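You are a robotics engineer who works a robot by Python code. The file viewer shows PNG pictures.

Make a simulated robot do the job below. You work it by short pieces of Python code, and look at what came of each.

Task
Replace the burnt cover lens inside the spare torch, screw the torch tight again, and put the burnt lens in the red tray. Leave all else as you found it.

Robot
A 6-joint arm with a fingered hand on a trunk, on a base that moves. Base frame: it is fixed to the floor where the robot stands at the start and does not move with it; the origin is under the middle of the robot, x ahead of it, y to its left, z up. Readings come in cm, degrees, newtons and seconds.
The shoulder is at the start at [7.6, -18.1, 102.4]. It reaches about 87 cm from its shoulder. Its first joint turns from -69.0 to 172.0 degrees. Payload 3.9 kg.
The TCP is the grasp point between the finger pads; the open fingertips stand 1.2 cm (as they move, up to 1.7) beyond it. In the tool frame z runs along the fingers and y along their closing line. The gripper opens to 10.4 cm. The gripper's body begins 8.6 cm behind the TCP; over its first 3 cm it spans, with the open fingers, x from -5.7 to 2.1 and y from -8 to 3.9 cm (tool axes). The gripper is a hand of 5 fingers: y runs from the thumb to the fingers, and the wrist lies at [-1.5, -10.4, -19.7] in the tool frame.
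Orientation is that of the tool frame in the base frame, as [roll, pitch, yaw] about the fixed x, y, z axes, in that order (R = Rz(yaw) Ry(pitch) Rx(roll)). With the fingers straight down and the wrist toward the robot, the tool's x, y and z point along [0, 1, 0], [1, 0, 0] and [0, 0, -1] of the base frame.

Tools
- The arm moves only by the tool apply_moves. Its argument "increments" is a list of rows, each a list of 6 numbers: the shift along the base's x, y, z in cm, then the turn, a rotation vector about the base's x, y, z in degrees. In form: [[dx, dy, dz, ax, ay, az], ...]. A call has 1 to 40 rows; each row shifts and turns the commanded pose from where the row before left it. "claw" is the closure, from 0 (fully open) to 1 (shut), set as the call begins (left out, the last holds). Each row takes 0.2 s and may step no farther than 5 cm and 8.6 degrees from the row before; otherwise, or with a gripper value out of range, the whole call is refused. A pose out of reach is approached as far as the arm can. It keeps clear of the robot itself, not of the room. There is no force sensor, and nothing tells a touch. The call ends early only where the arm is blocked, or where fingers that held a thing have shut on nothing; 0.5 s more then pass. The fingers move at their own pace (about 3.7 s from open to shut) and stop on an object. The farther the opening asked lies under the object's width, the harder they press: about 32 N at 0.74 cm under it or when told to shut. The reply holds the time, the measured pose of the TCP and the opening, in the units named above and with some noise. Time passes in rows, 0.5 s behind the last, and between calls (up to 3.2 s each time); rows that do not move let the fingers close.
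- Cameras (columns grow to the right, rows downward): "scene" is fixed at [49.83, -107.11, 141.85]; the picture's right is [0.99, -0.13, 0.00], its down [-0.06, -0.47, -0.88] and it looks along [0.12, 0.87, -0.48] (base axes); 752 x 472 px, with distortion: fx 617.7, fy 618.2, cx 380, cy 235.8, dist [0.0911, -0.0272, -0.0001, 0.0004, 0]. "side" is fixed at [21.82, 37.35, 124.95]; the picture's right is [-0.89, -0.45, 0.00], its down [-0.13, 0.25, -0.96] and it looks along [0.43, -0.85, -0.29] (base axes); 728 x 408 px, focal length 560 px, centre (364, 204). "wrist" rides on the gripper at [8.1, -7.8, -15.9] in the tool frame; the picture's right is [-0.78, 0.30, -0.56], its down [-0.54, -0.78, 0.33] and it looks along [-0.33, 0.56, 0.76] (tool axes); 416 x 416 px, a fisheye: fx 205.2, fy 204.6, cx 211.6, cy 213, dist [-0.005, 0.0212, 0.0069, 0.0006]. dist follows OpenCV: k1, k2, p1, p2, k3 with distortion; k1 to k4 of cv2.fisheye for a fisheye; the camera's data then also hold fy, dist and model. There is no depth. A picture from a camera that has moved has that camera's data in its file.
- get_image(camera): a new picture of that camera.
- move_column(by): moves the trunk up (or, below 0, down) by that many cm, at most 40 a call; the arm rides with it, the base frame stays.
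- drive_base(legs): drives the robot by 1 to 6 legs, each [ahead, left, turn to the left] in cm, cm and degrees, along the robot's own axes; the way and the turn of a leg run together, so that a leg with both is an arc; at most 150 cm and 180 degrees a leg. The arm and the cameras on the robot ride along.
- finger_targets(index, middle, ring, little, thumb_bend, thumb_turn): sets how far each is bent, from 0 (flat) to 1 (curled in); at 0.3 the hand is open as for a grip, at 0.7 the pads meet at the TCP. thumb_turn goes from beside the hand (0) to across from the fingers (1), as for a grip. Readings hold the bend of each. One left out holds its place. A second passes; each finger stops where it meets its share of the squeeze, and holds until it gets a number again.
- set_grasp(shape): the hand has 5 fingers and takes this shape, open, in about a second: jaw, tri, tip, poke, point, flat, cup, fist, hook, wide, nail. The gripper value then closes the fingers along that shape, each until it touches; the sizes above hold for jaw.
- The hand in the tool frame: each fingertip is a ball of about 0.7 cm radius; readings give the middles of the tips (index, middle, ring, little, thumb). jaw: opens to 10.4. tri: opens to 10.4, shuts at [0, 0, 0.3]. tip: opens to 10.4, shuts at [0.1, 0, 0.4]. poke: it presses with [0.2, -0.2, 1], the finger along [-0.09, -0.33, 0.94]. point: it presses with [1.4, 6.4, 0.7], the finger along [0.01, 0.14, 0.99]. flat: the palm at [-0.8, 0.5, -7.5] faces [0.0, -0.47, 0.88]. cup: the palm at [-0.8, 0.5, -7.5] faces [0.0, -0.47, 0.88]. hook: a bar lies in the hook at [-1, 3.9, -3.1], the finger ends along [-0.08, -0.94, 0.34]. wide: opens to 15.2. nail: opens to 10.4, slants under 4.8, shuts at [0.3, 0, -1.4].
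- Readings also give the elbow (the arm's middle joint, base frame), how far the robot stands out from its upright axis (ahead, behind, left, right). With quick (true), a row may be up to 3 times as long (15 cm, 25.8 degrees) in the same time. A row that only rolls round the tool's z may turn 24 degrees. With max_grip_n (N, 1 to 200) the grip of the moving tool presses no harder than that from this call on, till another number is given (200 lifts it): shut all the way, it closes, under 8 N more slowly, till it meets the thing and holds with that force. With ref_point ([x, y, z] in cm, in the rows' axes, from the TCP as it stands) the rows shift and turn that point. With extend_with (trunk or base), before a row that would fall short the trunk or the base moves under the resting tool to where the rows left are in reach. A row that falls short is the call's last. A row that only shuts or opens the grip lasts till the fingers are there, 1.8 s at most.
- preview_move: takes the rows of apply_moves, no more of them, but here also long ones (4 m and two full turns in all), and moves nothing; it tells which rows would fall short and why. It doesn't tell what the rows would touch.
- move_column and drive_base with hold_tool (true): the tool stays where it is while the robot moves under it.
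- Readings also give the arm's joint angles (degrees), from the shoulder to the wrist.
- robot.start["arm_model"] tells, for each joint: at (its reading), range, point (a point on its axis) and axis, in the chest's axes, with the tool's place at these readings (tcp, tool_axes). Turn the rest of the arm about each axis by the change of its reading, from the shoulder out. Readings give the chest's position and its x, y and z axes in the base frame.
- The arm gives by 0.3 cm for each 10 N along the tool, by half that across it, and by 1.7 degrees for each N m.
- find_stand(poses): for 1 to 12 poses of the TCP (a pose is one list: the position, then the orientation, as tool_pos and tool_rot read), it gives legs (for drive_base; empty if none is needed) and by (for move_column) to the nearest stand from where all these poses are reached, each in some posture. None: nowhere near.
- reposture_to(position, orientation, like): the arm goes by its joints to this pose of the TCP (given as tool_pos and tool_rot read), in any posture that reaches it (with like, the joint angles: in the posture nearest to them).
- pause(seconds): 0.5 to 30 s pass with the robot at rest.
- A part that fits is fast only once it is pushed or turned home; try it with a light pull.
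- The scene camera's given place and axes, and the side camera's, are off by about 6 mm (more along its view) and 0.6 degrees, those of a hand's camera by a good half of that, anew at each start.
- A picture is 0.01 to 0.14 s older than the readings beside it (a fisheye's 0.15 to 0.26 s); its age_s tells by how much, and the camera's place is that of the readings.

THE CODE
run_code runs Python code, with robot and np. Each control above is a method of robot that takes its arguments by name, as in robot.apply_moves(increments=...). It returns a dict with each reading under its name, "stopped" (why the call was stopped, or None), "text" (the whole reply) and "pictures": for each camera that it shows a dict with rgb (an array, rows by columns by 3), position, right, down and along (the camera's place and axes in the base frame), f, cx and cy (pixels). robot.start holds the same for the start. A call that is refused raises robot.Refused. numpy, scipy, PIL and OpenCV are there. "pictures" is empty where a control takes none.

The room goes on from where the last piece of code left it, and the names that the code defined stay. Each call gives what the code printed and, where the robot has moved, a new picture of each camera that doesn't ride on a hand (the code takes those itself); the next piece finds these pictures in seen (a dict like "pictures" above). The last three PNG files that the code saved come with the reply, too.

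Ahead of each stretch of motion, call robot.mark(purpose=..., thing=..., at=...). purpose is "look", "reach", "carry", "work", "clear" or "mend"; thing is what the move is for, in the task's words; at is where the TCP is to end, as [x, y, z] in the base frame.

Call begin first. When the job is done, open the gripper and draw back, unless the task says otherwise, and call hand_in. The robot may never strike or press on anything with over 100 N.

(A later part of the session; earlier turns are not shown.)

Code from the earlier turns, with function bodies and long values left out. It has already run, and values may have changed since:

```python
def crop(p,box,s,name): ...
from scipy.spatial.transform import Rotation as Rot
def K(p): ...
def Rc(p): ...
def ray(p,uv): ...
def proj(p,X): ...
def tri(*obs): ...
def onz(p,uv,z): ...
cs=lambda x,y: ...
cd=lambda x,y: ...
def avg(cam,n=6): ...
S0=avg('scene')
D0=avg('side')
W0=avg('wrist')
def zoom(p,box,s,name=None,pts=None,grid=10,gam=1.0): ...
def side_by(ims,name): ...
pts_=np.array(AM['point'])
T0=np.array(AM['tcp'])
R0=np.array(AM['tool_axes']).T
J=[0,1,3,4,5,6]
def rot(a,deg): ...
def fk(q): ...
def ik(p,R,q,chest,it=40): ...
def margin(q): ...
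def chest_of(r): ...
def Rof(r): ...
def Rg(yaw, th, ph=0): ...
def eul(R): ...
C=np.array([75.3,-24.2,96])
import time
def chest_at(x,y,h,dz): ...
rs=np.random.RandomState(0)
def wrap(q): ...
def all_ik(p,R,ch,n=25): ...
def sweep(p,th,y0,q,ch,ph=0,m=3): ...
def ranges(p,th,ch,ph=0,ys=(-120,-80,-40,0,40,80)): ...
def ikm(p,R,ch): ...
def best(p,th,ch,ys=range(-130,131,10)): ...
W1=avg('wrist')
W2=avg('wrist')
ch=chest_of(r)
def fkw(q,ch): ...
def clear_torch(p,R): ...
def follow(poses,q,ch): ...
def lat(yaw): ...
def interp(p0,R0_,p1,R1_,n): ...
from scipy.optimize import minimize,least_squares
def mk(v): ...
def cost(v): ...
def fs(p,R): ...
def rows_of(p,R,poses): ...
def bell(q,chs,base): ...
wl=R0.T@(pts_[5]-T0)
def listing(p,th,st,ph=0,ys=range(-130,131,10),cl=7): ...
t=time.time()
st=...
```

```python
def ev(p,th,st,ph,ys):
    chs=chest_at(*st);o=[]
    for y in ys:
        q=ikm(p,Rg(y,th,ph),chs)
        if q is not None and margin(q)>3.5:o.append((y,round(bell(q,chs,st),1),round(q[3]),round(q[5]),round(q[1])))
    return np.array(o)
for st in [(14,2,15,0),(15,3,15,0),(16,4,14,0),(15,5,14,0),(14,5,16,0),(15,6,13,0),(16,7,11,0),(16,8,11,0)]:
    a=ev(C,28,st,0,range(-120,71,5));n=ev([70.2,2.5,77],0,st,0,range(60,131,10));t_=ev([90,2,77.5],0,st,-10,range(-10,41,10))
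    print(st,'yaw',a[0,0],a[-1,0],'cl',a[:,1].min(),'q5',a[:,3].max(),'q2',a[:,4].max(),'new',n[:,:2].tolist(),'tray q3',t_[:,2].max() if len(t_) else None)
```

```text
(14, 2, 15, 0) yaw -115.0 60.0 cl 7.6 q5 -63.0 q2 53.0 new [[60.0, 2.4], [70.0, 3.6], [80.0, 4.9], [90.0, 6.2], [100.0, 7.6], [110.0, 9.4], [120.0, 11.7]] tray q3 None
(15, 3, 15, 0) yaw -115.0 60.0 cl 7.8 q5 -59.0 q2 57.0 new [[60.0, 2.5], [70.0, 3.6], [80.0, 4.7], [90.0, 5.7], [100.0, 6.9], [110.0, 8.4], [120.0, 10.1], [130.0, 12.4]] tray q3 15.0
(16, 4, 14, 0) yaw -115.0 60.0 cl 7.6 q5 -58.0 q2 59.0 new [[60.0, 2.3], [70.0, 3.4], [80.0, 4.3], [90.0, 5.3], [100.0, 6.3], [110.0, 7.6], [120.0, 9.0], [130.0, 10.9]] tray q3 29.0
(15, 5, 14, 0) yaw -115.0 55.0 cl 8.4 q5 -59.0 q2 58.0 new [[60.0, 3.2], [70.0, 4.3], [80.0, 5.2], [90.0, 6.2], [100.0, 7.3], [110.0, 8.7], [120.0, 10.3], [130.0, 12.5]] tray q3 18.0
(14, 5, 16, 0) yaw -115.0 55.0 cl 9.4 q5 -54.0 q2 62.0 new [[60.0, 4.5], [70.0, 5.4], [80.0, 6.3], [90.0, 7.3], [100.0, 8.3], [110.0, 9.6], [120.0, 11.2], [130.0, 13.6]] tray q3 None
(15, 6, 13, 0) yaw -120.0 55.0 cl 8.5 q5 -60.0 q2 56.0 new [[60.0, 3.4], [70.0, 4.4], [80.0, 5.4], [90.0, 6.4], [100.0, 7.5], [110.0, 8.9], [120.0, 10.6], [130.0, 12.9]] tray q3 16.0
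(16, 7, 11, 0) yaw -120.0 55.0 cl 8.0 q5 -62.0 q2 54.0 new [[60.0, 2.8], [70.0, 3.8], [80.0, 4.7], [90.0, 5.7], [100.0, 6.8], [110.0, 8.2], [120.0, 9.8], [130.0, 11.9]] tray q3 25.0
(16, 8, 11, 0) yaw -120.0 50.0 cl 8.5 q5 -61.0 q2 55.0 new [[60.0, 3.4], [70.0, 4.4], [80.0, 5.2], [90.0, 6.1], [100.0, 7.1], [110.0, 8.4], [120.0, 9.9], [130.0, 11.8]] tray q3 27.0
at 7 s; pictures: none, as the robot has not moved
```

```python
r=robot.drive_base(legs=[[-6.2,6.6,3.7]])
print(r['text'])
W3=avg('wrist');W3['r']=r
ch=chest_of(r);qc=np.array(r['joint angles']);st=tuple(r['robot x, y, heading'])+(0,)
pre=C+np.array([-7.5,1.4,3.]);qpre=ikm(pre,Rg(-100,28),ch);print(qpre,clear_torch(pre,Rg(-100,28)),bell(qpre,ch,st))
print([ (fkw(qc+(qpre-qc)*s,ch)[0].round().tolist()) for s in np.linspace(0,1,9)])
def cost2(v): return cost(v)+sum(max(0,7.5-bell(q,ch,st))**2 for q in mk(v)[8:])
qa=np.array([40,60,0,120,55,-103,50.]);o=minimize(cost2,np.r_[qa[J],((qa+qpre)/2)[J]],method='BFGS',options=dict(maxiter=50))
Qin=mk(o.x)
for q in Qin:
    a=fkw(q,ch);print(q.round(),a[0].round(1),eul(a[1]).round(),round(clear_torch(a[0],a[1]),1),round(bell(q,ch,st),1))
```

```text
clock: 8.8
tool_pos: [54.41, -28.67, 133.86]
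tool_rot: [180.0, -0.2, 104.7]
opening: 10.4
shape: jaw
bend: [0.3, 0.3, 0.3, 0.3, 0.3, 0.97]
fingertips: [[0.63, 5.81, 0.34], [-1.07, 5.94, 0.37], [-2.77, 5.87, -0.04], [-4.24, 5.66, -1.91], [0.0, -5.89, 0.18]]
joint angles: [49.6, 112.5, 0.0, 120.2, 114.8, -88.4, 27.6]
elbow: [22.26, -44.42, 134.75]
trunk travel left (down, up): [-34.6, 11.1]
robot x, y, heading: [15.31, 3.64, 14.7]
stands out: [37.0, 31.7, 29.4, 56.9]
chest position: [13.53, 3.09, 124.18]
chest axes: [[0.9671, 0.2523, -0.0332], [-0.2523, 0.9676, 0.0036], [0.033, 0.0049, 0.9994]]
[  23.3     6.69    0.    109.18  -42.8  -114.56   97.97] 4.994256589638034 5.634354516602253
[[54.0, -28.0, 134.0], [61.0, -30.0, 132.0], [67.0, -31.0, 128.0], [71.0, -32.0, 124.0], [75.0, -31.0, 119.0], [76.0, -30.0, 114.0], [75.0, -29.0, 108.0], [72.0, -26.0, 103.0], [68.0, -23.0, 99.0]]
[ 50. 112.   0. 120. 115. -88.  28.] [ 54.2 -28.3 134.1] [-180.    0.  105.] 29.8 22.8
[ 47. 102.   0. 122. 103. -93.  30.] [ 57.7 -28.5 130.9] [-179.    3.  104.] 25.1 22.8
[ 45.  92.   0. 124.  91. -97.  33.] [ 60.8 -28.  127.7] [-180.    5.  102.] 20.9 22.8
[  43.   82.    0.  126.   79. -101.   36.] [ 63.5 -26.9 124.6] [179.   5.  99.] 17.2 22.8
[  40.   72.    0.  128.   67. -105.   39.] [ 65.6 -25.4 121.7] [177.   5.  95.] 14.2 22.7
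[  38.   62.    0.  130.   55. -110.   42.] [ 66.9 -23.5 119. ] [175.   2.  91.] 11.9 22.1
[  31.   56.    0.  133.   41. -106.   43.] [ 68.4 -22.  116.6] [168.   2.  87.] 10.9 21.1
[  26.   50.    0.  136.   28. -103.   44.] [ 69.  -21.1 114.8] [162.  -1.  83.] 9.7 19.8
[  21.   45.    0.  137.   16. -100.   47.] [ 69.  -20.9 113.5] [157.  -4.  78.] 8.9 18.3
[ 17.  40.   0. 138.   5. -98.  49.] [ 68.7 -21.3 112.3] [154.  -7.  73.] 8.3 16.8
[ 14.  35.   0. 138.  -5. -97.  53.] [ 68.1 -22.1 111.1] [152. -11.  66.] 7.1 15.2
[ 12.  30.   0. 138. -14. -97.  56.] [ 67.4 -23.  109.9] [152. -15.  59.] 6.2 13.7
[ 11.  26.   0. 136. -21. -97.  61.] [ 66.8 -23.9 108.5] [152. -19.  51.] 5.9 12.3
[ 11.  22.   0. 134. -28. -98.  66.] [ 66.3 -24.7 107. ] [155. -23.  42.] 6.5 10.9
[  11.   18.    0.  130.  -33. -100.   71.] [ 66.  -25.2 105.4] [158. -26.  33.] 6.8 9.5
[  13.   15.    0.  126.  -37. -103.   77.] [ 66.1 -25.3 103.6] [163. -28.  23.] 6.7 8.3
[  15.   12.    0.  121.  -40. -106.   83.] [ 66.4 -24.9 101.9] [168. -29.  12.] 6.3 7.2
[  19.    9.    0.  116.  -42. -110.   90.] [ 67.  -24.1 100.3] [174. -29.   1.] 5.7 6.3
[  23.    7.    0.  109.  -43. -115.   98.] [ 67.8 -22.8  99. ] [-180.  -28.  -10.] 5.0 5.6
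at 9 s; pictures: scene, side
```

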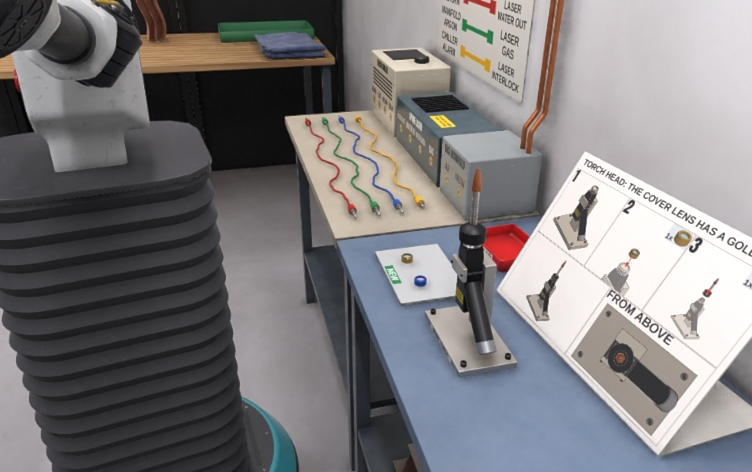

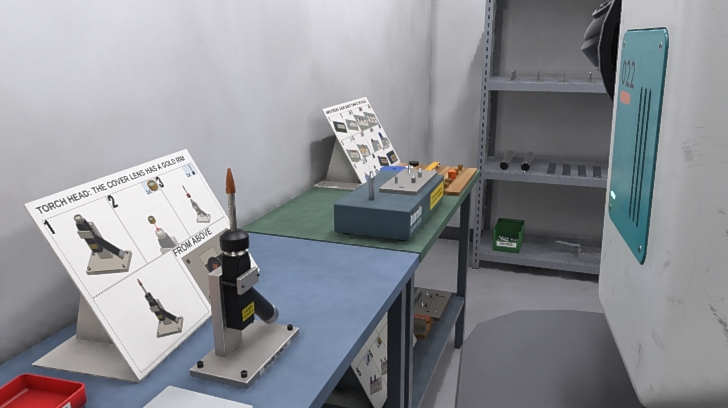

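```python
print(ev(C,28,st,0,range(-120,71,10)))
pre=C-9*lat(-45)+[0,0,3];Rpre=Rg(-45,28);qpre=ikm(pre,Rpre,ch);print(pre,qpre,clear_torch(pre,Rpre),bell(qpre,ch,st))
qa=np.array([40,60,0,120,55,-103,50.]);o=minimize(cost2,np.r_[qa[J],((qa+qpre)/2)[J]],method='BFGS',options=dict(maxiter=50))
Qin=mk(o.x)
for q in Qin:
    a=fkw(q,ch);print(q.round(),a[0].round(1),eul(a[1]).round(),round(clear_torch(a[0],a[1]),1),round(bell(q,ch,st),1))
print()
for s in np.linspace(0,1,11):
    q=qc+(qpre-qc)*s;a=fkw(q,ch);print(q.round(),a[0].round(1),eul(a[1]).round(),round(clear_torch(a[0],a[1]),1),round(bell(q,ch,st),1))
```

```text
[[-110.     8.1   84.  -109.     8. ]
 [-100.     7.9   90.  -105.     9. ]
 [ -90.     8.2   97.  -101.    12. ]
 [ -80.     9.2  102.   -98.    15. ]
 [ -70.    10.9  106.   -94.    20. ]
 [ -60.    12.9  110.   -90.    26. ]
 [ -50.    15.1  112.   -84.    34. ]
 [ -40.    17.2  113.   -77.    42. ]
 [ -30.    19.   112.   -69.    49. ]
 [ -20.    20.1  110.   -62.    55. ]
 [ -10.    20.7  106.   -58.    58. ]
 [   0.    20.9  101.   -59.    58. ]
 [  10.    20.7   95.   -65.    57. ]
 [  20.    20.4   87.   -74.    53. ]
 [  30.    20.2   79.   -84.    49. ]
 [  40.    20.1   69.   -94.    45. ]
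 [  50.    20.2   57.  -103.    41. ]
 [  60.    21.    40.  -110.    37. ]]
Traceback (most recent call last):
  File "code25", line 3, in <module>
    pre=C-9*lat(-45)+[0,0,3];Rpre=Rg(-45,28);qpre=ikm(pre,Rpre,ch);print(pre,qpre,clear_torch(pre,Rpre),bell(qpre,ch,st))
                                                                                                        ~~~~^^^^^^^^^^^^
  File "code19", line 11, in bell
    P_=fkw(q,chs)[2]; seg=np.vstack([np.linspace(P_[1],P_[2],10),np.linspace(P_[2],P_[4],10)])
       ~~~^^^^^^^
  File "code13", line 7, in fkw
    x,Rx,P_,_=fk(q);return ch[0]+ch[1]@x,ch[1]@Rx,(ch[1]@P_.T).T+ch[0]
              ~~^^^
  File "code4", line 13, in fk
    Rj=rot(ax_[j],q[j]-q0[j]); t=R@(pts_[j]-Rj@pts_[j])+t; R=R@Rj
                  ~^^^
TypeError: 'NoneType' object is not subscriptable
at 9 s; pictures: none, as the robot has not moved
```

```python
for y in (-50,-60,-70,-80,-90):
  for dy in (0,-20):
    p=C-8*lat(y+dy)+[0,0,3];q=ikm(p,Rg(y,28),ch)
    if q is not None:
        print(y,p,q.round(),round(clear_torch(p,Rg(y,28)),1),round(bell(q,ch,st),1),round(min(clear_torch(*fkw(qc+(q-qc)*s,ch)[:2]) for s in np.linspace(0,1,21)),1))
pre=C-8.5*lat(-85)+[0,0,3];Rpre=Rg(-70,28);qpre=ikm(pre,Rpre,ch)
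qa=np.array([40,60,0,120,55,-103,50.]);o=minimize(cost2,np.r_[qa[J],((qa+qpre)/2)[J]],method='BFGS',options=dict(maxiter=50))
Qin=mk(o.x)
for q in Qin:
    a=fkw(q,ch);print(q.round(),a[0].round(1),eul(a[1]).round(),round(clear_torch(a[0],a[1]),1),round(bell(q,ch,st),1))
```

```text
-60 [ 67.42 -25.59  99.  ] [ -2.  48.   0. 131.  10. -95. 105.] 5.6 18.5 3.7
-70 [ 67.78 -26.94  99.  ] [   5.   38.    0.  127.    0. -103.  101.] 5.4 15.9 2.4
-70 [ 67.3 -24.2  99. ] [   9.   26.    0.  127.  -10. -106.   92.] 5.6 12.4 2.0
-80 [ 67.42 -25.59  99.  ] [  13.   23.    0.  122.  -18. -110.   94.] 5.4 11.3 1.5
-80 [ 67.42 -22.81  99.  ] [  16.   14.    0.  121.  -27. -109.   89.] 5.6 8.0 0.7
-90 [ 67.3 -24.2  99. ] [  18.   13.    0.  117.  -32. -113.   94.] 5.4 7.8 1.6
-90 [ 67.78 -21.46  99.  ] [  21.    6.    0.  114.  -39. -111.   91.] 5.6 5.2 0.5
[ 50. 112.   0. 120. 115. -88.  28.] [ 54.2 -28.3 134.1] [-180.    0.  105.] 29.8 22.8
[ 47. 102.   0. 122. 103. -93.  31.] [ 57.7 -28.6 131. ] [-179.    2.  103.] 25.2 22.8
[ 45.  92.   0. 123.  91. -97.  34.] [ 60.9 -28.2 127.9] [-180.    3.  101.] 21.0 22.8
[  43.   82.    0.  125.   80. -101.   37.] [ 63.7 -27.2 124.8] [179.   3.  98.] 17.3 22.8
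[  41.   72.    0.  126.   68. -105.   40.] [ 65.9 -25.7 121.8] [177.   2.  94.] 14.2 22.7
[  39.   62.    0.  128.   56. -109.   43.] [ 67.4 -23.9 118.9] [176.  -0.  89.] 11.6 22.1
[  35.   61.    0.  131.   49. -110.   49.] [ 67.4 -24.  117.7] [173.  -0.  82.] 10.6 21.8
[  31.   60.    0.  133.   42. -110.   53.] [ 67.4 -24.1 116.6] [171.  -1.  77.] 9.8 21.6
[  27.   58.    0.  135.   35. -110.   58.] [ 67.4 -24.1 115.6] [168.  -3.  72.] 9.2 21.2
[  24.   56.    0.  136.   29. -109.   63.] [ 67.3 -24.2 114.7] [166.  -6.  67.] 8.6 20.9
[  21.   54.    0.  137.   23. -109.   67.] [ 67.2 -24.3 113.7] [165.  -9.  62.] 8.0 20.3
[  18.   52.    0.  138.   18. -109.   71.] [ 67.1 -24.4 112.6] [164. -13.  58.] 7.4 19.8
[  16.   50.    0.  138.   13. -109.   75.] [ 67.1 -24.6 111.4] [165. -16.  53.] 6.8 19.3
[  14.   47.    0.  137.    9. -109.   79.] [ 67.  -24.8 110. ] [165. -19.  48.] 6.2 18.5
[  12.   44.    0.  137.    5. -108.   83.] [ 67.  -25.  108.4] [167. -22.  43.] 5.9 17.7
[  10.   41.    0.  135.    1. -108.   86.] [ 67.  -25.2 106.5] [169. -25.  38.] 6.1 16.8
[   9.   37.    0.  133.   -2. -107.   89.] [ 67.  -25.3 104.3] [172. -27.  32.] 6.0 15.9
[   8.   34.    0.  131.   -5. -107.   92.] [ 66.9 -25.2 101.8] [176. -28.  26.] 6.0 14.7
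[   7.   30.    0.  128.   -7. -106.   95.] [ 66.8 -24.9  99. ] [180. -28.  20.] 6.0 13.4
at 9 s; pictures: none, as the robot has not moved
```

```python
a=fkw(Qin[5],ch)
r=robot.reposture_to(position=[float(v) for v in a[0]+[0,0,0]],orientation=[float(v) for v in eul(a[1])],like=[float(v) for v in Qin[5]])
print(r['text'])
r=robot.set_grasp(shape='tri')
print(r['text'])
views=[W0,W1,W2,W3]
W4=avg('wrist');W4['r']=r;views.append(W4)
zoom(W4,(0,0,416,416),3,'a.png',grid=50)
cmd=[a[0].copy(),a[1].copy()]
poses=[fkw(q,ch)[:2] for q in Qin[6:]]
print(np.array(rows_of(*cmd,poses)))
print(robot.preview_move(increments=rows_of(*cmd,poses))['text'])
```

```text
clock: 10.7
tool_pos: [67.4, -24.0, 118.67]
tool_rot: [176.0, -0.3, 88.5]
opening: 10.4
shape: jaw
bend: [0.3, 0.3, 0.3, 0.3, 0.3, 0.97]
fingertips: [[0.63, 5.81, 0.34], [-1.07, 5.94, 0.37], [-2.77, 5.87, -0.04], [-4.24, 5.66, -1.91], [0.0, -5.89, 0.18]]
joint angles: [17.9, 99.2, 0.0, 129.7, 72.9, -73.4, 58.7]
elbow: [31.72, -44.31, 130.12]
trunk travel left (down, up): [-34.6, 11.1]
robot x, y, heading: [15.33, 3.63, 14.7]
stands out: [50.0, 31.7, 29.4, 58.7]
chest position: [13.57, 3.1, 124.23]
chest axes: [[0.967, 0.2523, -0.0341], [-0.2524, 0.9676, 0.0039], [0.0339, 0.0049, 0.9994]]
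clock: 11.6
tool_pos: [67.36, -23.97, 118.68]
tool_rot: [176.0, -0.3, 88.7]
opening: 10.22
shape: tri
bend: [0.31, 0.3, 0.93, 0.92, 0.3, 0.97]
fingertips: [[0.79, 5.82, 0.28], [-0.88, 5.89, 0.44], [-2.45, -0.71, -5.19], [-3.77, -0.89, -5.57], [0.0, -5.89, 0.18]]
joint angles: [18.1, 98.9, 0.0, 129.8, 72.8, -73.7, 58.6]
elbow: [31.46, -44.16, 129.91]
trunk travel left (down, up): [-34.6, 11.1]
robot x, y, heading: [15.34, 3.63, 14.7]
stands out: [50.0, 31.7, 29.4, 58.7]
chest position: [13.57, 3.1, 124.23]
chest axes: [[0.967, 0.2524, -0.0341], [-0.2524, 0.9676, 0.0039], [0.034, 0.0049, 0.9994]]
[[ 0.08 -0.15 -1.2  -0.17 -2.63 -6.25]
 [ 0.   -0.07 -1.06  0.62 -2.82 -5.69]
 [-0.05 -0.04 -0.98  1.3  -2.85 -5.26]
 [-0.08 -0.04 -0.96  1.87 -2.75 -4.95]
 [-0.09 -0.08 -1.    2.32 -2.55 -4.75]
 [-0.08 -0.12 -1.08  2.67 -2.26 -4.63]
 [-0.07 -0.17 -1.21  2.93 -1.91 -4.57]
 [-0.05 -0.21 -1.39  3.1  -1.49 -4.55]
 [-0.03 -0.22 -1.62  3.2  -1.02 -4.53]
 [-0.02 -0.19 -1.88  3.26 -0.51 -4.5 ]
 [-0.02 -0.1  -2.17  3.29  0.05 -4.44]
 [-0.04  0.05 -2.49  3.32  0.64 -4.33]
 [-0.09  0.29 -2.82  3.36  1.26 -4.15]]
every row is in reach
fingertips at the last pose, as now bent (base frame): [[69.6, -30.1, 99.1], [68.3, -30.7, 98.2], [62.2, -25.8, 102.4], [61.0, -26.1, 102.2], [64.9, -19.4, 98.8]]
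at 12 s; pictures: scene, side, a.png
```

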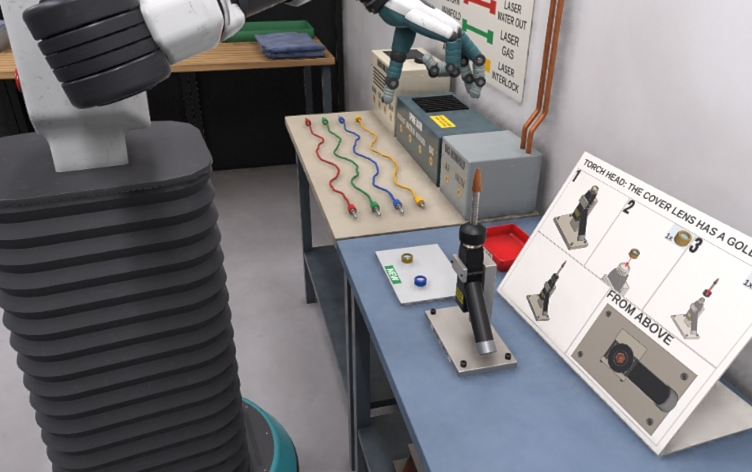

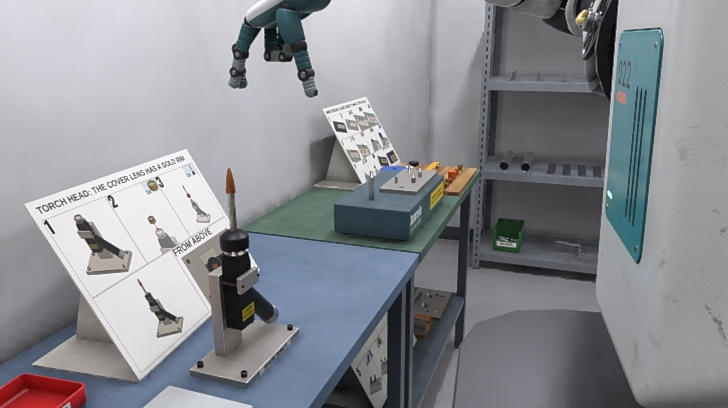

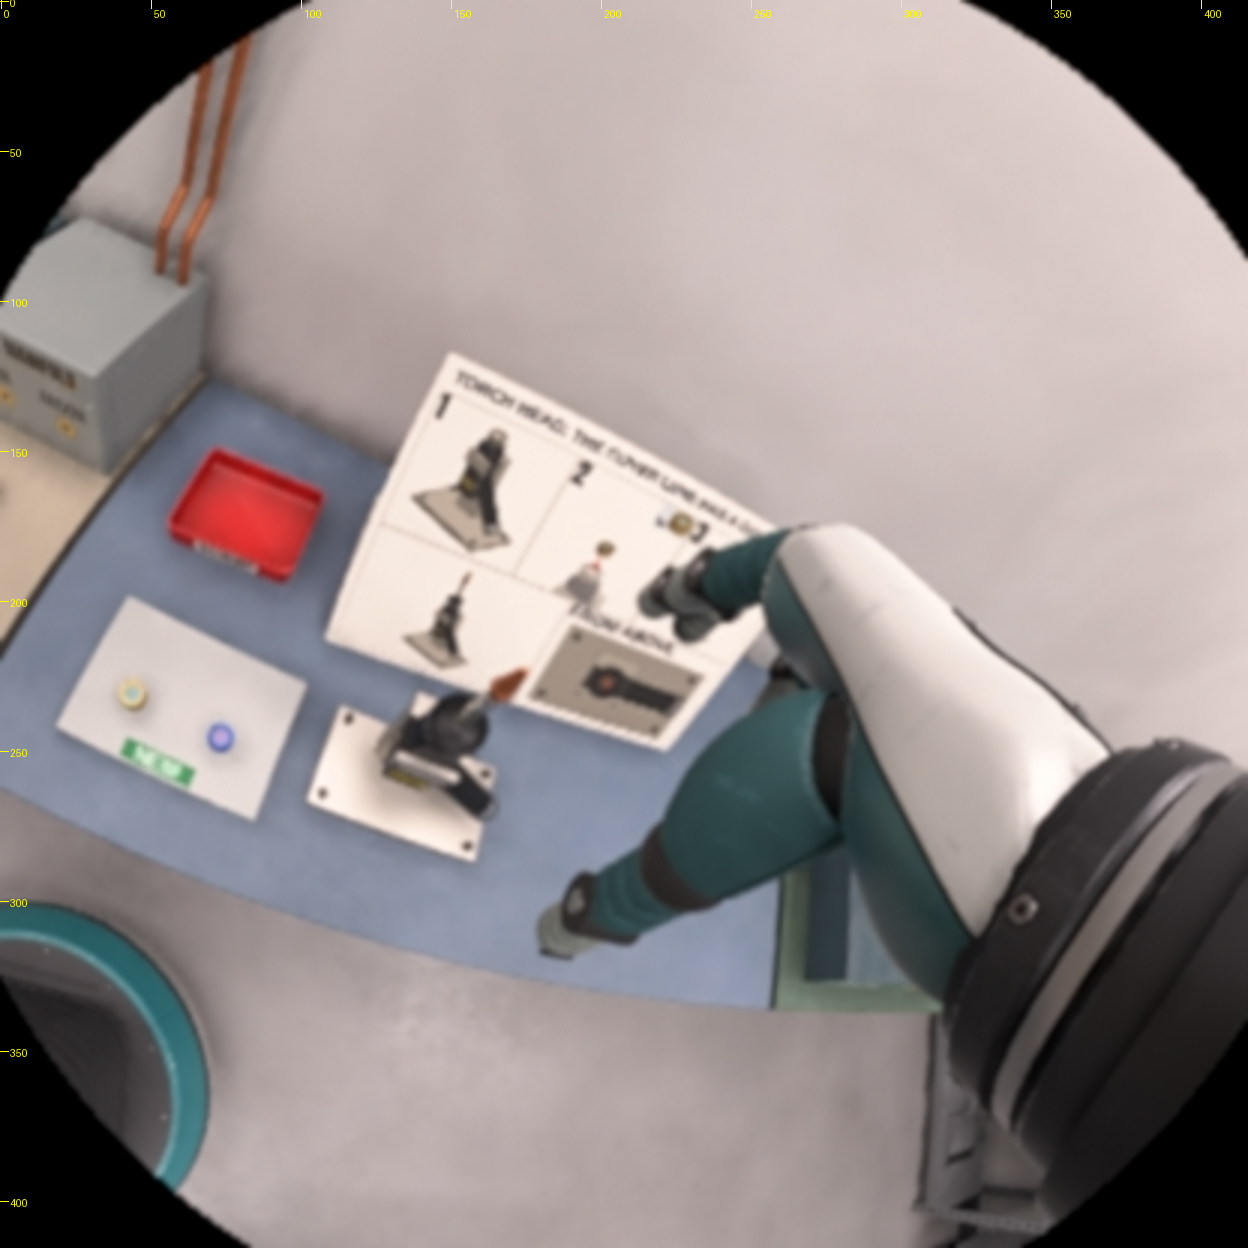

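```python
S4=avg('scene',4);D4=avg('side',4);S4['r']=r;D4['r']=r
qc=np.array(r['joint angles'])
Q=follow(poses,qc,ch);print(Q.round())
print(ranges(C,28,ch)[:5])
for k in (9,11,13,15,17,18):
    print(k,Qin[k].round(),[q.round() for q in all_ik(*fkw(Qin[k],ch)[:2],ch,40)],round(min(clear_torch(*fkw(qc+(Qin[k]-qc)*s,ch)[:2]) for s in np.linspace(0,1,21)),1))
```

```text
[[ 16.  95.   0. 132.  64. -78.  66.]
 [ 15.  90.   0. 135.  55. -84.  72.]
 [ 14.  85.   0. 137.  48. -89.  77.]
 [ 12.  81.   0. 138.  41. -92.  82.]
 [  9.  78.   0. 139.  35. -94.  88.]
 [  5.  78.   0. 140.  31. -95.  95.]
 [  1.  78.   0. 141.  28. -94. 103.]
 [ -4.  81.   0. 141.  26. -93. 112.]
 [ -9.  84.   0. 140.  25. -92. 122.]
 [-14.  89.   0. 140.  25. -89. 133.]
 [-21.  94.   0. 139.  26. -86. 145.]
 [-27. 101.   0. 137.  27. -82. 158.]
 [-34. 108.   0. 135.  30. -77. 170.]]
[((-115, 60), (array([  36.,    8.,    0.,   81.,  -42., -111.,  118.]), array([  61.,   37.,    0.,   40.,   65., -110.,  -50.]))), ((-60, -5), (array([  16.,   53.,    0.,  106., -159.,   85.,  -88.]), array([  11.,   63.,    0.,   80., -100.,   53., -165.]))), ((-15, 30), (array([ -41.,  128.,    0.,   94., -157.,    1.,  -35.]), array([ -62.,  137.,    0.,   57., -146.,  -56.,  -67.]))), ((-50, -10), (array([-44., 118.,   0., 115.,  20., -45., 167.]), array([-41., 107.,   0.,  99.,  14.,  -3., 130.]))), ((15, 55), (array([ 23.,  55.,   0.,  66., -93.,  69., 164.]), array([  61.,   42.,    0.,   19., -117.,  102.,  112.])))]
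9 [  24.   56.    0.  136.   29. -109.   63.] [array([  24.,   56.,    0.,  136.,   29., -109.,   63.]), array([   7.,  114.,    0.,  119., -115.,   62.,  -97.]), array([  26.,   86.,    0.,  120., -126.,   87., -115.]), array([ 12.,  81.,   0., 138.,  41., -92.,  82.])] 8.6
11 [  18.   52.    0.  138.   18. -109.   71.] [array([  18.,   52.,    0.,  138.,   18., -109.,   71.]), array([  5.,  78.,   0., 140.,  31., -95.,  95.]), array([  18.,   91.,    0.,  125., -130.,   84.,  -95.]), array([   3.,  115.,    0.,  124., -123.,   65.,  -77.])] 7.4
13 [  14.   47.    0.  137.    9. -109.   79.] [array([ -4.,  81.,   0., 141.,  26., -93., 112.]), array([  14.,   47.,    0.,  137.,    9., -109.,   79.]), array([  -4.,  120.,    0.,  126., -128.,   65.,  -56.]), array([  13.,   91.,    0.,  127., -136.,   86.,  -79.])] 6.2
15 [  10.   41.    0.  135.    1. -108.   86.] [array([ -15.,  127.,    0.,  125., -130.,   62.,  -34.]), array([-14.,  89.,   0., 140.,  25., -89., 133.]), array([  10.,   41.,    0.,  135.,    1., -108.,   86.]), array([   9.,   85.,    0.,  127., -141.,   90.,  -69.])] 5.0
17 [   8.   34.    0.  131.   -5. -107.   92.] [array([   7.,   75.,    0.,  125., -147.,   95.,  -64.]), array([-27., 101.,   0., 137.,  27., -82., 158.]), array([ -28.,  136.,    0.,  122., -129.,   56.,  -13.]), array([   8.,   34.,    0.,  131.,   -5., -107.,   92.])] 3.4
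18 [   7.   30.    0.  128.   -7. -106.   95.] [array([-34., 108.,   0., 135.,  30., -77., 170.]), array([   7.,   30.,    0.,  128.,   -7., -106.,   95.]), array([   7.,   69.,    0.,  123., -151.,   97.,  -63.]), array([ -34.,  141.,    0.,  119., -127.,   52.,   -5.])] 2.7
at 12 s; pictures: none, as the robot has not moved
```

```python
for qt in ([8,36,0,135,-3,-100,80],[8,38,0,137,-2,-102,78],[6,34,0,136,-5,-101,82],[8,34,0,137,-6,-103,80]):
    qt=np.array(qt,float);a=fkw(qt,ch);print(a[0],eul(a[1]),round(min(clear_torch(*fkw(qc+(qt-qc)*s,ch)[:2]) for s in np.linspace(0,1,21)),1),bell(qt,ch,st),[q.round() for q in all_ik(a[0],a[1],ch,40)])
```

```text
[ 67.76 -23.1  105.38] [166.12 -26.11  45.5 ] 2.5 15.400550205890195 [array([   8.,   36.,    0.,  135.,   -3., -100.,   80.]), array([ -22.,  136.,    0.,  127., -139.,   57.,  -21.]), array([   7.,   82.,    0.,  129., -147.,   86.,  -72.]), array([-22.,  94.,   0., 139.,  17., -81., 138.])]
[ 66.94 -23.36 106.34] [164.57 -23.52  47.66] 3.0 16.01575301335081 [array([   7.,   86.,    0.,  130., -145.,   86.,  -72.]), array([-18.,  89.,   0., 141.,  17., -85., 129.]), array([   8.,   38.,    0.,  137.,   -2., -102.,   78.]), array([ -18.,  133.,    0.,  129., -137.,   60.,  -29.])]
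[ 66.64 -22.88 104.1 ] [168.13 -27.    42.3 ] 1.7 14.705812697168675 [array([-24.,  94.,   0., 140.,  17., -83., 142.]), array([   6.,   34.,    0.,  136.,   -5., -101.,   82.]), array([   5.,   82.,    0.,  130., -147.,   87.,  -68.]), array([ -24.,  138.,    0.,  129., -139.,   58.,  -15.])]
[ 66.52 -23.11 105.75] [166.17 -26.73  43.03] 2.8 14.761310569545007 [array([-21.,  92.,   0., 142.,  17., -86., 139.]), array([   8.,   34.,    0.,  137.,   -6., -103.,   80.]), array([ -21.,  137.,    0.,  130., -137.,   60.,  -18.]), array([   7.,   83.,    0.,  131., -147.,   89.,  -68.])]
at 12 s; pictures: none, as the robot has not moved
```

```python
res=[]
for i in range(3000):
    qt=np.array([rs.uniform(5,25),rs.uniform(25,48),0,rs.uniform(132,139),rs.uniform(-10,35),rs.uniform(-105,-98),rs.uniform(45,95)])
    a=fkw(qt,ch)
    if a[0][0]>70: continue
    cl=min(clear_torch(*fkw(qc+(qt-qc)*s,ch)[:2]) for s in np.linspace(0,1,11))
    if cl<6:continue
    ang=lambda A,B:np.degrees(Rot.from_matrix(A@B.T).magnitude())
    L=np.linalg.norm(a[0]-cmd[0])+np.linalg.norm(a[0]-pre)+.2*(ang(a[1],cmd[1])+ang(a[1],Rpre))
    res.append((L,cl,qt,a))
res.sort(key=lambda a:a[0])
for L,cl,qt,a in res[:10]:print(round(L,1),round(cl,1),qt.round(),a[0],eul(a[1]).round(),round(bell(qt,ch,st)))
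```

```text
35.6 6.1 [  14.   47.    0.  137.   11. -103.   82.] [ 68.55 -22.73 111.01] [165. -26.  51.] 18
35.7 7.7 [  20.   48.    0.  137.   16. -105.   65.] [ 68.52 -22.33 112.93] [162. -14.  65.] 19
35.8 6.3 [  20.   47.    0.  133.   14. -104.   69.] [ 69.99 -23.72 111.69] [164. -17.  58.] 19
35.8 6.0 [   8.   42.    0.  138.   -5. -101.   78.] [ 66.97 -24.76 108.94] [158. -23.  49.] 17
35.9 7.4 [  14.   45.    0.  139.    4. -103.   64.] [ 67.63 -24.1  111.81] [156. -12.  61.] 18
35.9 6.8 [  12.   46.    0.  137.    2. -102.   77.] [ 68.25 -24.97 111.43] [158. -21.  52.] 18
36.0 7.8 [  18.   45.    0.  137.    5. -104.   67.] [ 68.72 -24.35 113.07] [157. -16.  58.] 18
36.0 6.3 [  17.   46.    0.  134.   10. -105.   87.] [ 69.84 -23.97 111.7 ] [168. -30.  45.] 18
36.1 7.0 [  20.   42.    0.  134.    6. -104.   66.] [ 69.69 -23.51 112.33] [160. -19.  57.] 17
36.1 6.1 [  17.   42.    0.  134.    1. -104.   67.] [ 69.27 -25.11 111.6 ] [158. -17.  54.] 17
at 12 s; pictures: none, as the robot has not moved
```

```python
qt=np.array([14,43,0,138.5,4,-103,67.]);a=fkw(qt,ch);print(a[0],min(clear_torch(*fkw(qc+(qt-qc)*s,ch)[:2]) for s in np.linspace(0,1,21)))
r=robot.reposture_to(position=[float(v) for v in a[0]],orientation=[float(v) for v in eul(a[1])],like=[float(v) for v in qt])
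print(r['text'])
cmd=[a[0].copy(),a[1].copy()]
def snap(r,n=4,cams=('wrist','scene','side')):
    o={}
    for c in cams:
        o[c]=avg(c,n);o[c]['r']=r
    shots.append(o);return o
shots=[{'wrist':W0,'scene':S0,'side':D0},{'wrist':W1},{'wrist':W2},{'wrist':W3},{'wrist':W4,'scene':S4,'side':D4}]
S0['r']=robot.start;D0['r']=robot.start
o=snap(r)
ps=interp(*cmd,pre,Rpre,8);print(follow(ps,np.array(r['joint angles']),ch).round(),[round(clear_torch(*a),1) for a in ps])
print(robot.preview_move(increments=rows_of(*cmd,ps))['text'])
```

```text
[ 67.66 -23.22 111.01] 6.40958815688829
clock: 13.7
tool_pos: [67.62, -23.54, 110.85]
tool_rot: [159.0, -16.3, 59.1]
opening: 10.17
shape: tri
bend: [0.31, 0.3, 0.95, 0.96, 0.3, 0.97]
fingertips: [[0.79, 5.82, 0.28], [-0.88, 5.89, 0.44], [-2.51, -0.69, -5.56], [-3.56, -0.79, -6.07], [0.03, -5.91, 0.22]]
joint angles: [-4.5, 79.3, 0.0, 142.1, 18.8, -89.3, 103.3]
elbow: [32.43, -43.94, 117.5]
trunk travel left (down, up): [-34.6, 11.1]
robot x, y, heading: [15.33, 3.63, 14.7]
stands out: [48.8, 31.7, 29.4, 58.5]
chest position: [13.56, 3.12, 124.23]
chest axes: [[0.967, 0.2523, -0.034], [-0.2524, 0.9676, 0.0038], [0.0339, 0.005, 0.9994]]
[[-11.  87.   0. 141.  20. -87. 116.]
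 [-15.  91.   0. 141.  21. -86. 125.]
 [-19.  94.   0. 140.  22. -85. 133.]
 [-22.  97.   0. 139.  23. -84. 142.]
 [-25. 100.   0. 138.  25. -83. 149.]
 [-28. 103.   0. 137.  26. -81. 156.]
 [-31. 106.   0. 136.  28. -79. 163.]
 [-34. 108.   0. 135.  30. -77. 170.]] [np.float64(5.1), np.float64(4.1), np.float64(3.9), np.float64(4.6), np.float64(5.4), np.float64(6.0), np.float64(6.0), np.float64(6.0)]
every row is in reach
fingertips at the last pose, as now bent (base frame): [[69.6, -30.1, 99.1], [68.3, -30.7, 98.2], [62.1, -26.0, 102.8], [60.9, -26.3, 102.7], [64.9, -19.3, 98.8]]
at 14 s; pictures: scene, side
```

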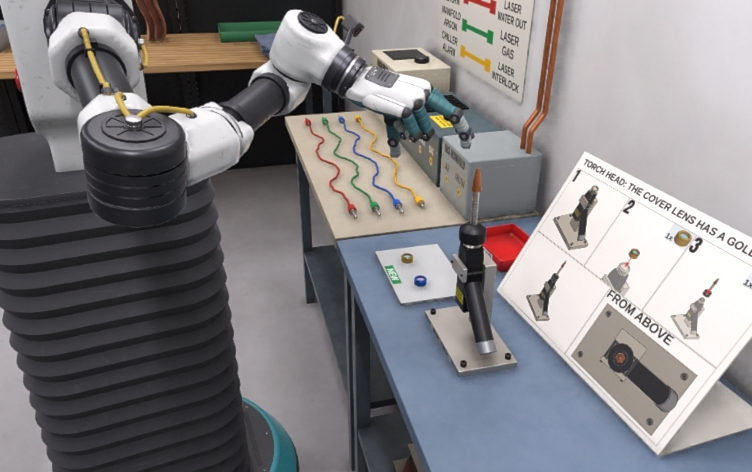

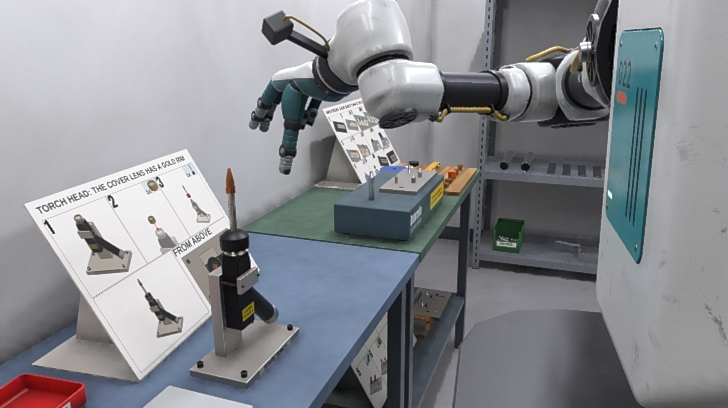

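```python
qc=np.array(r['joint angles'])
handpts=np.array([[0.8,5.9,.4],[-.9,5.9,.4],[0,-5.9,.2],[1.4,6.3,-3],[-1,6.6,-3],[1.5,3,-7],[1.5,-2,-9],[0,-5.9,-4],[1,-6,-8],[-3,3,-2.5],[-5,2,-3.5],[8.1,-7.8,-15.9]])
res=[]
for i in range(4000):
    qt=np.array([rs.uniform(-5,18),rs.uniform(15,36),0,rs.uniform(124,140),rs.uniform(-35,15),rs.uniform(-108,-95),rs.uniform(75,125)])
    a=fkw(qt,ch)
    if a[0][0]>68 or bell(qt,ch,st)<10.5: continue
    cl=min(clear_torch(*fkw(qc+(qt-qc)*s,ch)[:2]) for s in np.linspace(.2,1,9))
    if cl<4.5:continue
    q2=follow(interp(*cmd,a[0],a[1],4),qc,ch)[-1]
    if margin(q2)>-6: continue
    L=np.linalg.norm(a[0]-cmd[0])+np.linalg.norm(a[0]-C)+.2*(ang(a[1],cmd[1])+ang(a[1],Rg(-90,28)))
    res.append((L,cl,qt,a))
res.sort(key=lambda a:a[0]-1.5*a[1]);print(clear_torch(*cmd),len(res))
for L,cl,qt,a in res[:12]:print(round(L,1),round(cl,1),qt.round(),a[0],eul(a[1]).round(),round(bell(qt,ch,st)),[q.round().tolist() for q in all_ik(a[0],a[1],ch,40) if abs(q-qt).max()>2])
```

```text
IK fail
IK fail
IK fail
IK fail
IK fail
IK fail
6.721325938318964 713
30.7 8.4 [  13.   22.    0.  126.  -24. -107.   86.] [ 67.22 -25.99 102.53] [171. -30.  19.] 11 [[13.0, 62.0, 0.0, 127.0, -164.0, 110.0, -69.0]]
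32.1 8.7 [  15.   21.    0.  134.  -27. -103.   93.] [ 67.38 -24.41 110.31] [169. -48.  20.] 11 [[16.0, 71.0, 0.0, 136.0, -161.0, 108.0, -52.0]]
31.9 8.4 [  13.   25.    0.  132.  -21. -106.  101.] [ 67.75 -25.17 107.7 ] [176. -46.  12.] 12 [[13.0, 72.0, 0.0, 132.0, -157.0, 105.0, -48.0], [-26.0, 146.0, 0.0, 127.0, -130.0, 63.0, 17.0]]
31.6 7.7 [  16.   21.    0.  134.  -23. -105.   96.] [ 67.97 -23.13 109.8 ] [176. -49.  15.] 11 [[16.0, 70.0, 0.0, 134.0, -158.0, 105.0, -50.0]]
31.2 7.3 [  5.  21.   0. 130. -28. -95.  89.] [ 66.95 -24.94 102.7 ] [164. -36.  28.] 11 []
32.8 8.3 [  10.   22.    0.  132.  -29. -106.   93.] [ 65.54 -25.83 105.48] [170. -40.  16.] 11 [[10.0, 69.0, 0.0, 134.0, -162.0, 111.0, -54.0]]
32.0 7.8 [  11.   21.    0.  130.  -20. -105.  102.] [ 67.69 -23.64 103.45] [-177.  -43.    7.] 11 [[11.0, 65.0, 0.0, 129.0, -159.0, 105.0, -49.0], [-33.0, 113.0, 0.0, 139.0, 27.0, -83.0, -167.0]]
32.3 7.7 [  11.   21.    0.  134.  -20. -106.  100.] [ 66.84 -22.92 105.38] [-178.  -44.   11.] 11 [[11.0, 69.0, 0.0, 133.0, -155.0, 104.0, -47.0]]
32.1 7.6 [   8.   23.    0.  125.  -20. -104.   93.] [ 67.08 -25.62  99.38] [174. -30.  17.] 11 [[8.0, 63.0, 0.0, 126.0, -162.0, 105.0, -64.0]]
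32.6 7.8 [  7.  24.   0. 134. -28. -99.  96.] [ 66.34 -25.2  106.99] [165. -45.  23.] 11 [[7.0, 74.0, 0.0, 137.0, -163.0, 105.0, -48.0]]
33.5 8.4 [   9.   28.    0.  129.  -26. -104.   98.] [ 66.87 -28.22 105.11] [166. -39.  16.] 13 [[9.0, 71.0, 0.0, 131.0, -164.0, 108.0, -54.0], [-32.0, 145.0, 0.0, 124.0, -129.0, 69.0, 11.0]]
33.0 7.9 [   9.   22.    0.  136.  -26. -104.   96.] [ 65.51 -24.38 106.9 ] [172. -45.  17.] 11 [[9.0, 74.0, 0.0, 137.0, -158.0, 106.0, -46.0]]
at 14 s; pictures: none, as the robot has not moved
```

```python
qt=np.array([9,21.5,0,127,-28,-100,90.]);a=fkw(qt,ch)
cl=min(clear_torch(*fkw(qc+(qt-qc)*s,ch)[:2]) for s in np.linspace(0,1,21));sol=all_ik(a[0],a[1],ch,120)
pv=robot.preview_move(increments=rows_of(*cmd,[a[:2]]))['text']
print(a[0],eul(a[1]),cl,sol,pv)
if len(sol)==1 and cl>5.5 and 'another posture' in pv:
    r=robot.reposture_to(position=[float(v) for v in a[0]],orientation=[float(v) for v in eul(a[1])],like=[float(v) for v in qt])
    print(r['text']);cmd=[a[0].copy(),a[1].copy()]
    o=snap(r);zoom(o['wrist'],(0,0,416,416),3,'a.png',grid=50)
```

```text
[ 67.45 -25.94 102.88] [166.51 -34.96  21.34] 7.024981012593496 [array([   9.01,   21.48,    0.  ,  127.  ,  -28.01, -100.  ,   89.99])] would fall short: row 1 (row 1: joint 6 at its end (1 is at the shoulder); short by 1.1 cm and 5.0 degrees; another posture of the arm reaches the last pose; with extend_with the robot looks for a place from which the rows are in reach)
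fingertips at the last pose, as now bent (base frame): [[69.6, -31.2, 104.2], [68.4, -31.8, 103.2], [62.0, -25.9, 105.8], [60.8, -26.2, 105.5], [66.2, -20.2, 101.6]]
Traceback (most recent call last):
  File "code33", line 7, in <module>
    r=robot.reposture_to(position=[float(v) for v in a[0]],orientation=[float(v) for v in eul(a[1])],like=[float(v) for v in qt])
Refused: it found no way there; nothing moved
at 14 s; pictures: scene, side
```

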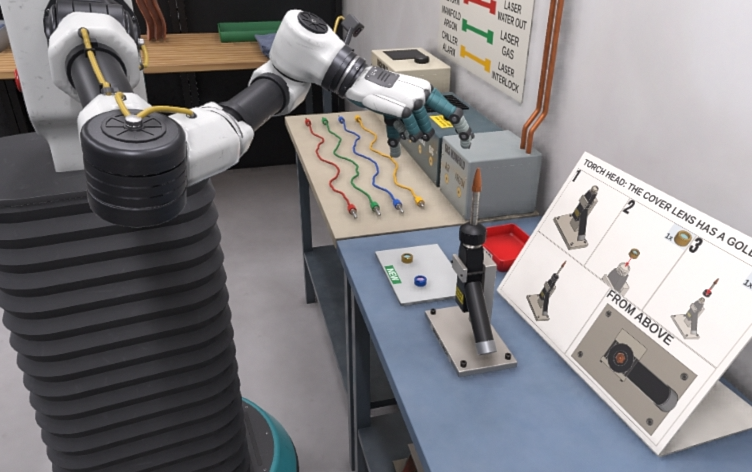

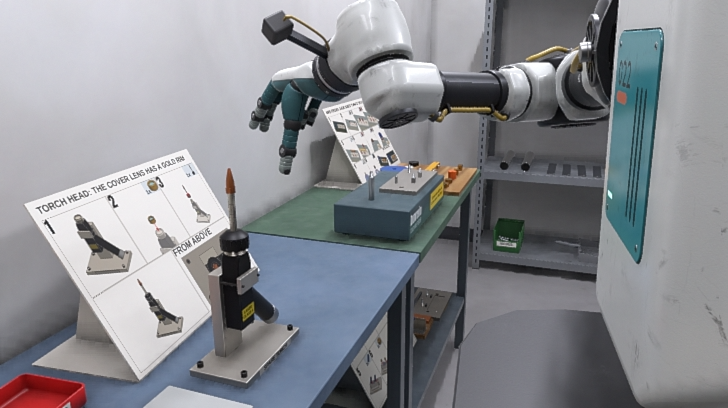

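```python
print(fkw(qc,ch)[0],cmd[0],r['tool_pos'])
pm,Rm=np.array(r['tool_pos']),Rof(r)
tail=lambda a:interp(a[0],a[1],C,Rg(-100,28),8)
for n in (6,8,12,20):
    ps=[fkw(qc+(qt-qc)*s,ch)[:2] for s in np.linspace(0,1,n+1)]
    print(n,robot.preview_move(increments=rows_of(*ps[0],ps[1:]+tail(ps[-1])))['text'].split('\n')[0])
print(np.array(rows_of(*ps[0],ps[1:])))
for s in np.linspace(0,1,11):
    q=qc+(qt-qc)*s;x,Rx,P_,A_=fk(q);print(q.round(),round(np.linalg.det(np.vstack([np.cross(A_,x-P_).T/30,A_.T])),3),fkw(q,ch)[0])
```

```text
[ 67.33 -23.21 111.21] [ 67.66 -23.22 111.01] [67.62, -23.54, 110.85]
6 every row is in reach
8 every row is in reach
12 every row is in reach
20 every row is in reach
[[ 0.36 -0.48  0.07  1.09 -1.54 -1.4 ]
 [ 0.31 -0.48  0.01  1.07 -1.45 -1.47]
 [ 0.27 -0.48 -0.05  1.06 -1.34 -1.53]
 [ 0.22 -0.47 -0.11  1.04 -1.24 -1.59]
 [ 0.18 -0.45 -0.17  1.03 -1.13 -1.64]
 [ 0.14 -0.42 -0.23  1.02 -1.01 -1.68]
 [ 0.1  -0.39 -0.29  1.01 -0.9  -1.71]
 [ 0.07 -0.35 -0.35  1.   -0.78 -1.74]
 [ 0.03 -0.3  -0.4   1.   -0.66 -1.76]
 [-0.   -0.25 -0.46  0.99 -0.54 -1.77]
 [-0.04 -0.2  -0.5   0.99 -0.42 -1.77]
 [-0.07 -0.13 -0.55  0.99 -0.3  -1.76]
 [-0.1  -0.06 -0.59  0.99 -0.19 -1.75]
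 [-0.12  0.01 -0.62  0.99 -0.07 -1.73]
 [-0.15  0.08 -0.65  0.99  0.05 -1.7 ]
 [-0.17  0.16 -0.67  0.99  0.16 -1.67]
 [-0.2   0.25 -0.69  0.98  0.27 -1.63]
 [-0.22  0.33 -0.7   0.98  0.37 -1.58]
 [-0.24  0.41 -0.7   0.98  0.48 -1.53]
 [-0.26  0.5  -0.69  0.98  0.58 -1.47]]
[ -4.  79.   0. 142.  19. -89. 103.] 0.104 [ 67.33 -23.21 111.21]
[ -3.  74.   0. 141.  14. -90. 102.] 0.071 [ 68.   -24.18 111.29]
[ -2.  68.   0. 139.   9. -91. 101.] 0.032 [ 68.49 -25.12 111.13]
[ -0.  62.   0. 138.   5. -93.  99.] -0.013 [ 68.81 -25.99 110.73]
[  1.  56.   0. 136.   0. -94.  98.] -0.064 [ 68.98 -26.73 110.09]
[  2.  50.   0. 135.  -5. -95.  97.] -0.12 [ 69.01 -27.29 109.23]
[  4.  45.   0. 133.  -9. -96.  95.] -0.181 [ 68.91 -27.62 108.18]
[  5.  39.   0. 132. -14. -97.  94.] -0.246 [ 68.69 -27.67 106.97]
[  6.  33.   0. 130. -19. -98.  93.] -0.312 [ 68.37 -27.43 105.65]
[  8.  27.   0. 129. -23. -99.  91.] -0.38 [ 67.95 -26.85 104.27]
[   9.   22.    0.  127.  -28. -100.   90.] -0.447 [ 67.45 -25.94 102.88]
at 14 s; pictures: scene, side
```

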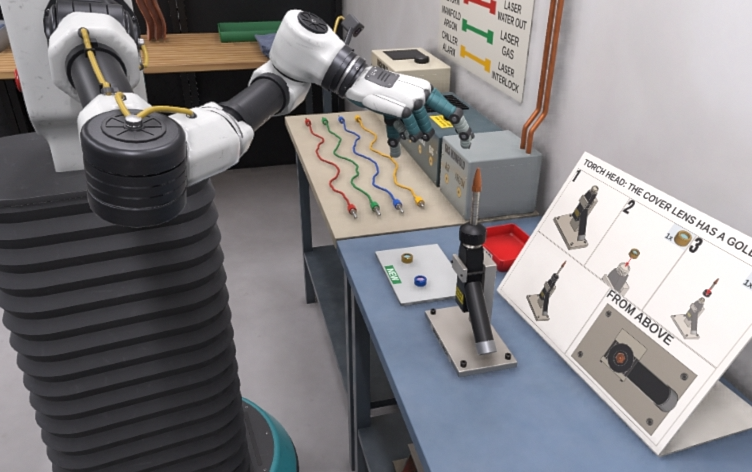

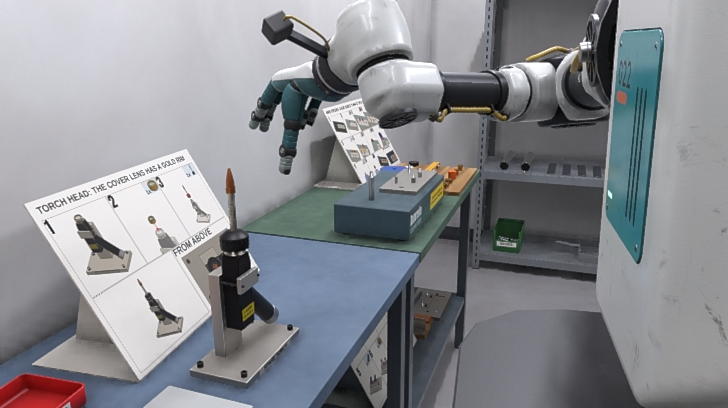

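```python
ps=[fkw(qc+(qt-qc)*s,ch)[:2] for s in np.linspace(0,1,13)]
r=robot.apply_moves(increments=rows_of(*ps[0],ps[1:]))
print(r['text']);print(ps[-1][0],eul(ps[-1][1]))
o=snap(r);zoom(o['wrist'],(0,0,416,416),3,'a.png',grid=50)
```

```text
clock: 17.1
tool_pos: [67.81, -25.92, 102.64]
tool_rot: [166.4, -34.9, 21.5]
opening: 10.17
shape: tri
bend: [0.31, 0.3, 0.95, 0.96, 0.3, 0.97]
fingertips: [[0.79, 5.82, 0.28], [-0.88, 5.89, 0.44], [-2.51, -0.69, -5.56], [-3.56, -0.79, -6.07], [0.03, -5.91, 0.22]]
joint angles: [9.0, 21.1, 0.0, 126.9, -28.6, -99.6, 89.7]
elbow: [31.3, -22.76, 94.02]
joints allow a turn about the tool's z of: [20.0, -40.0]
trunk travel left (down, up): [-34.6, 11.1]
robot x, y, heading: [15.33, 3.63, 14.7]
stands out: [44.7, 31.7, 29.4, 49.6]
chest position: [13.6, 3.29, 124.21]
chest axes: [[0.967, 0.2523, -0.0341], [-0.2524, 0.9676, 0.0027], [0.0337, 0.0059, 0.9994]]
[ 67.45 -25.94 102.88] [166.51 -34.96  21.34]
at 17 s; pictures: scene, side, a.png
```

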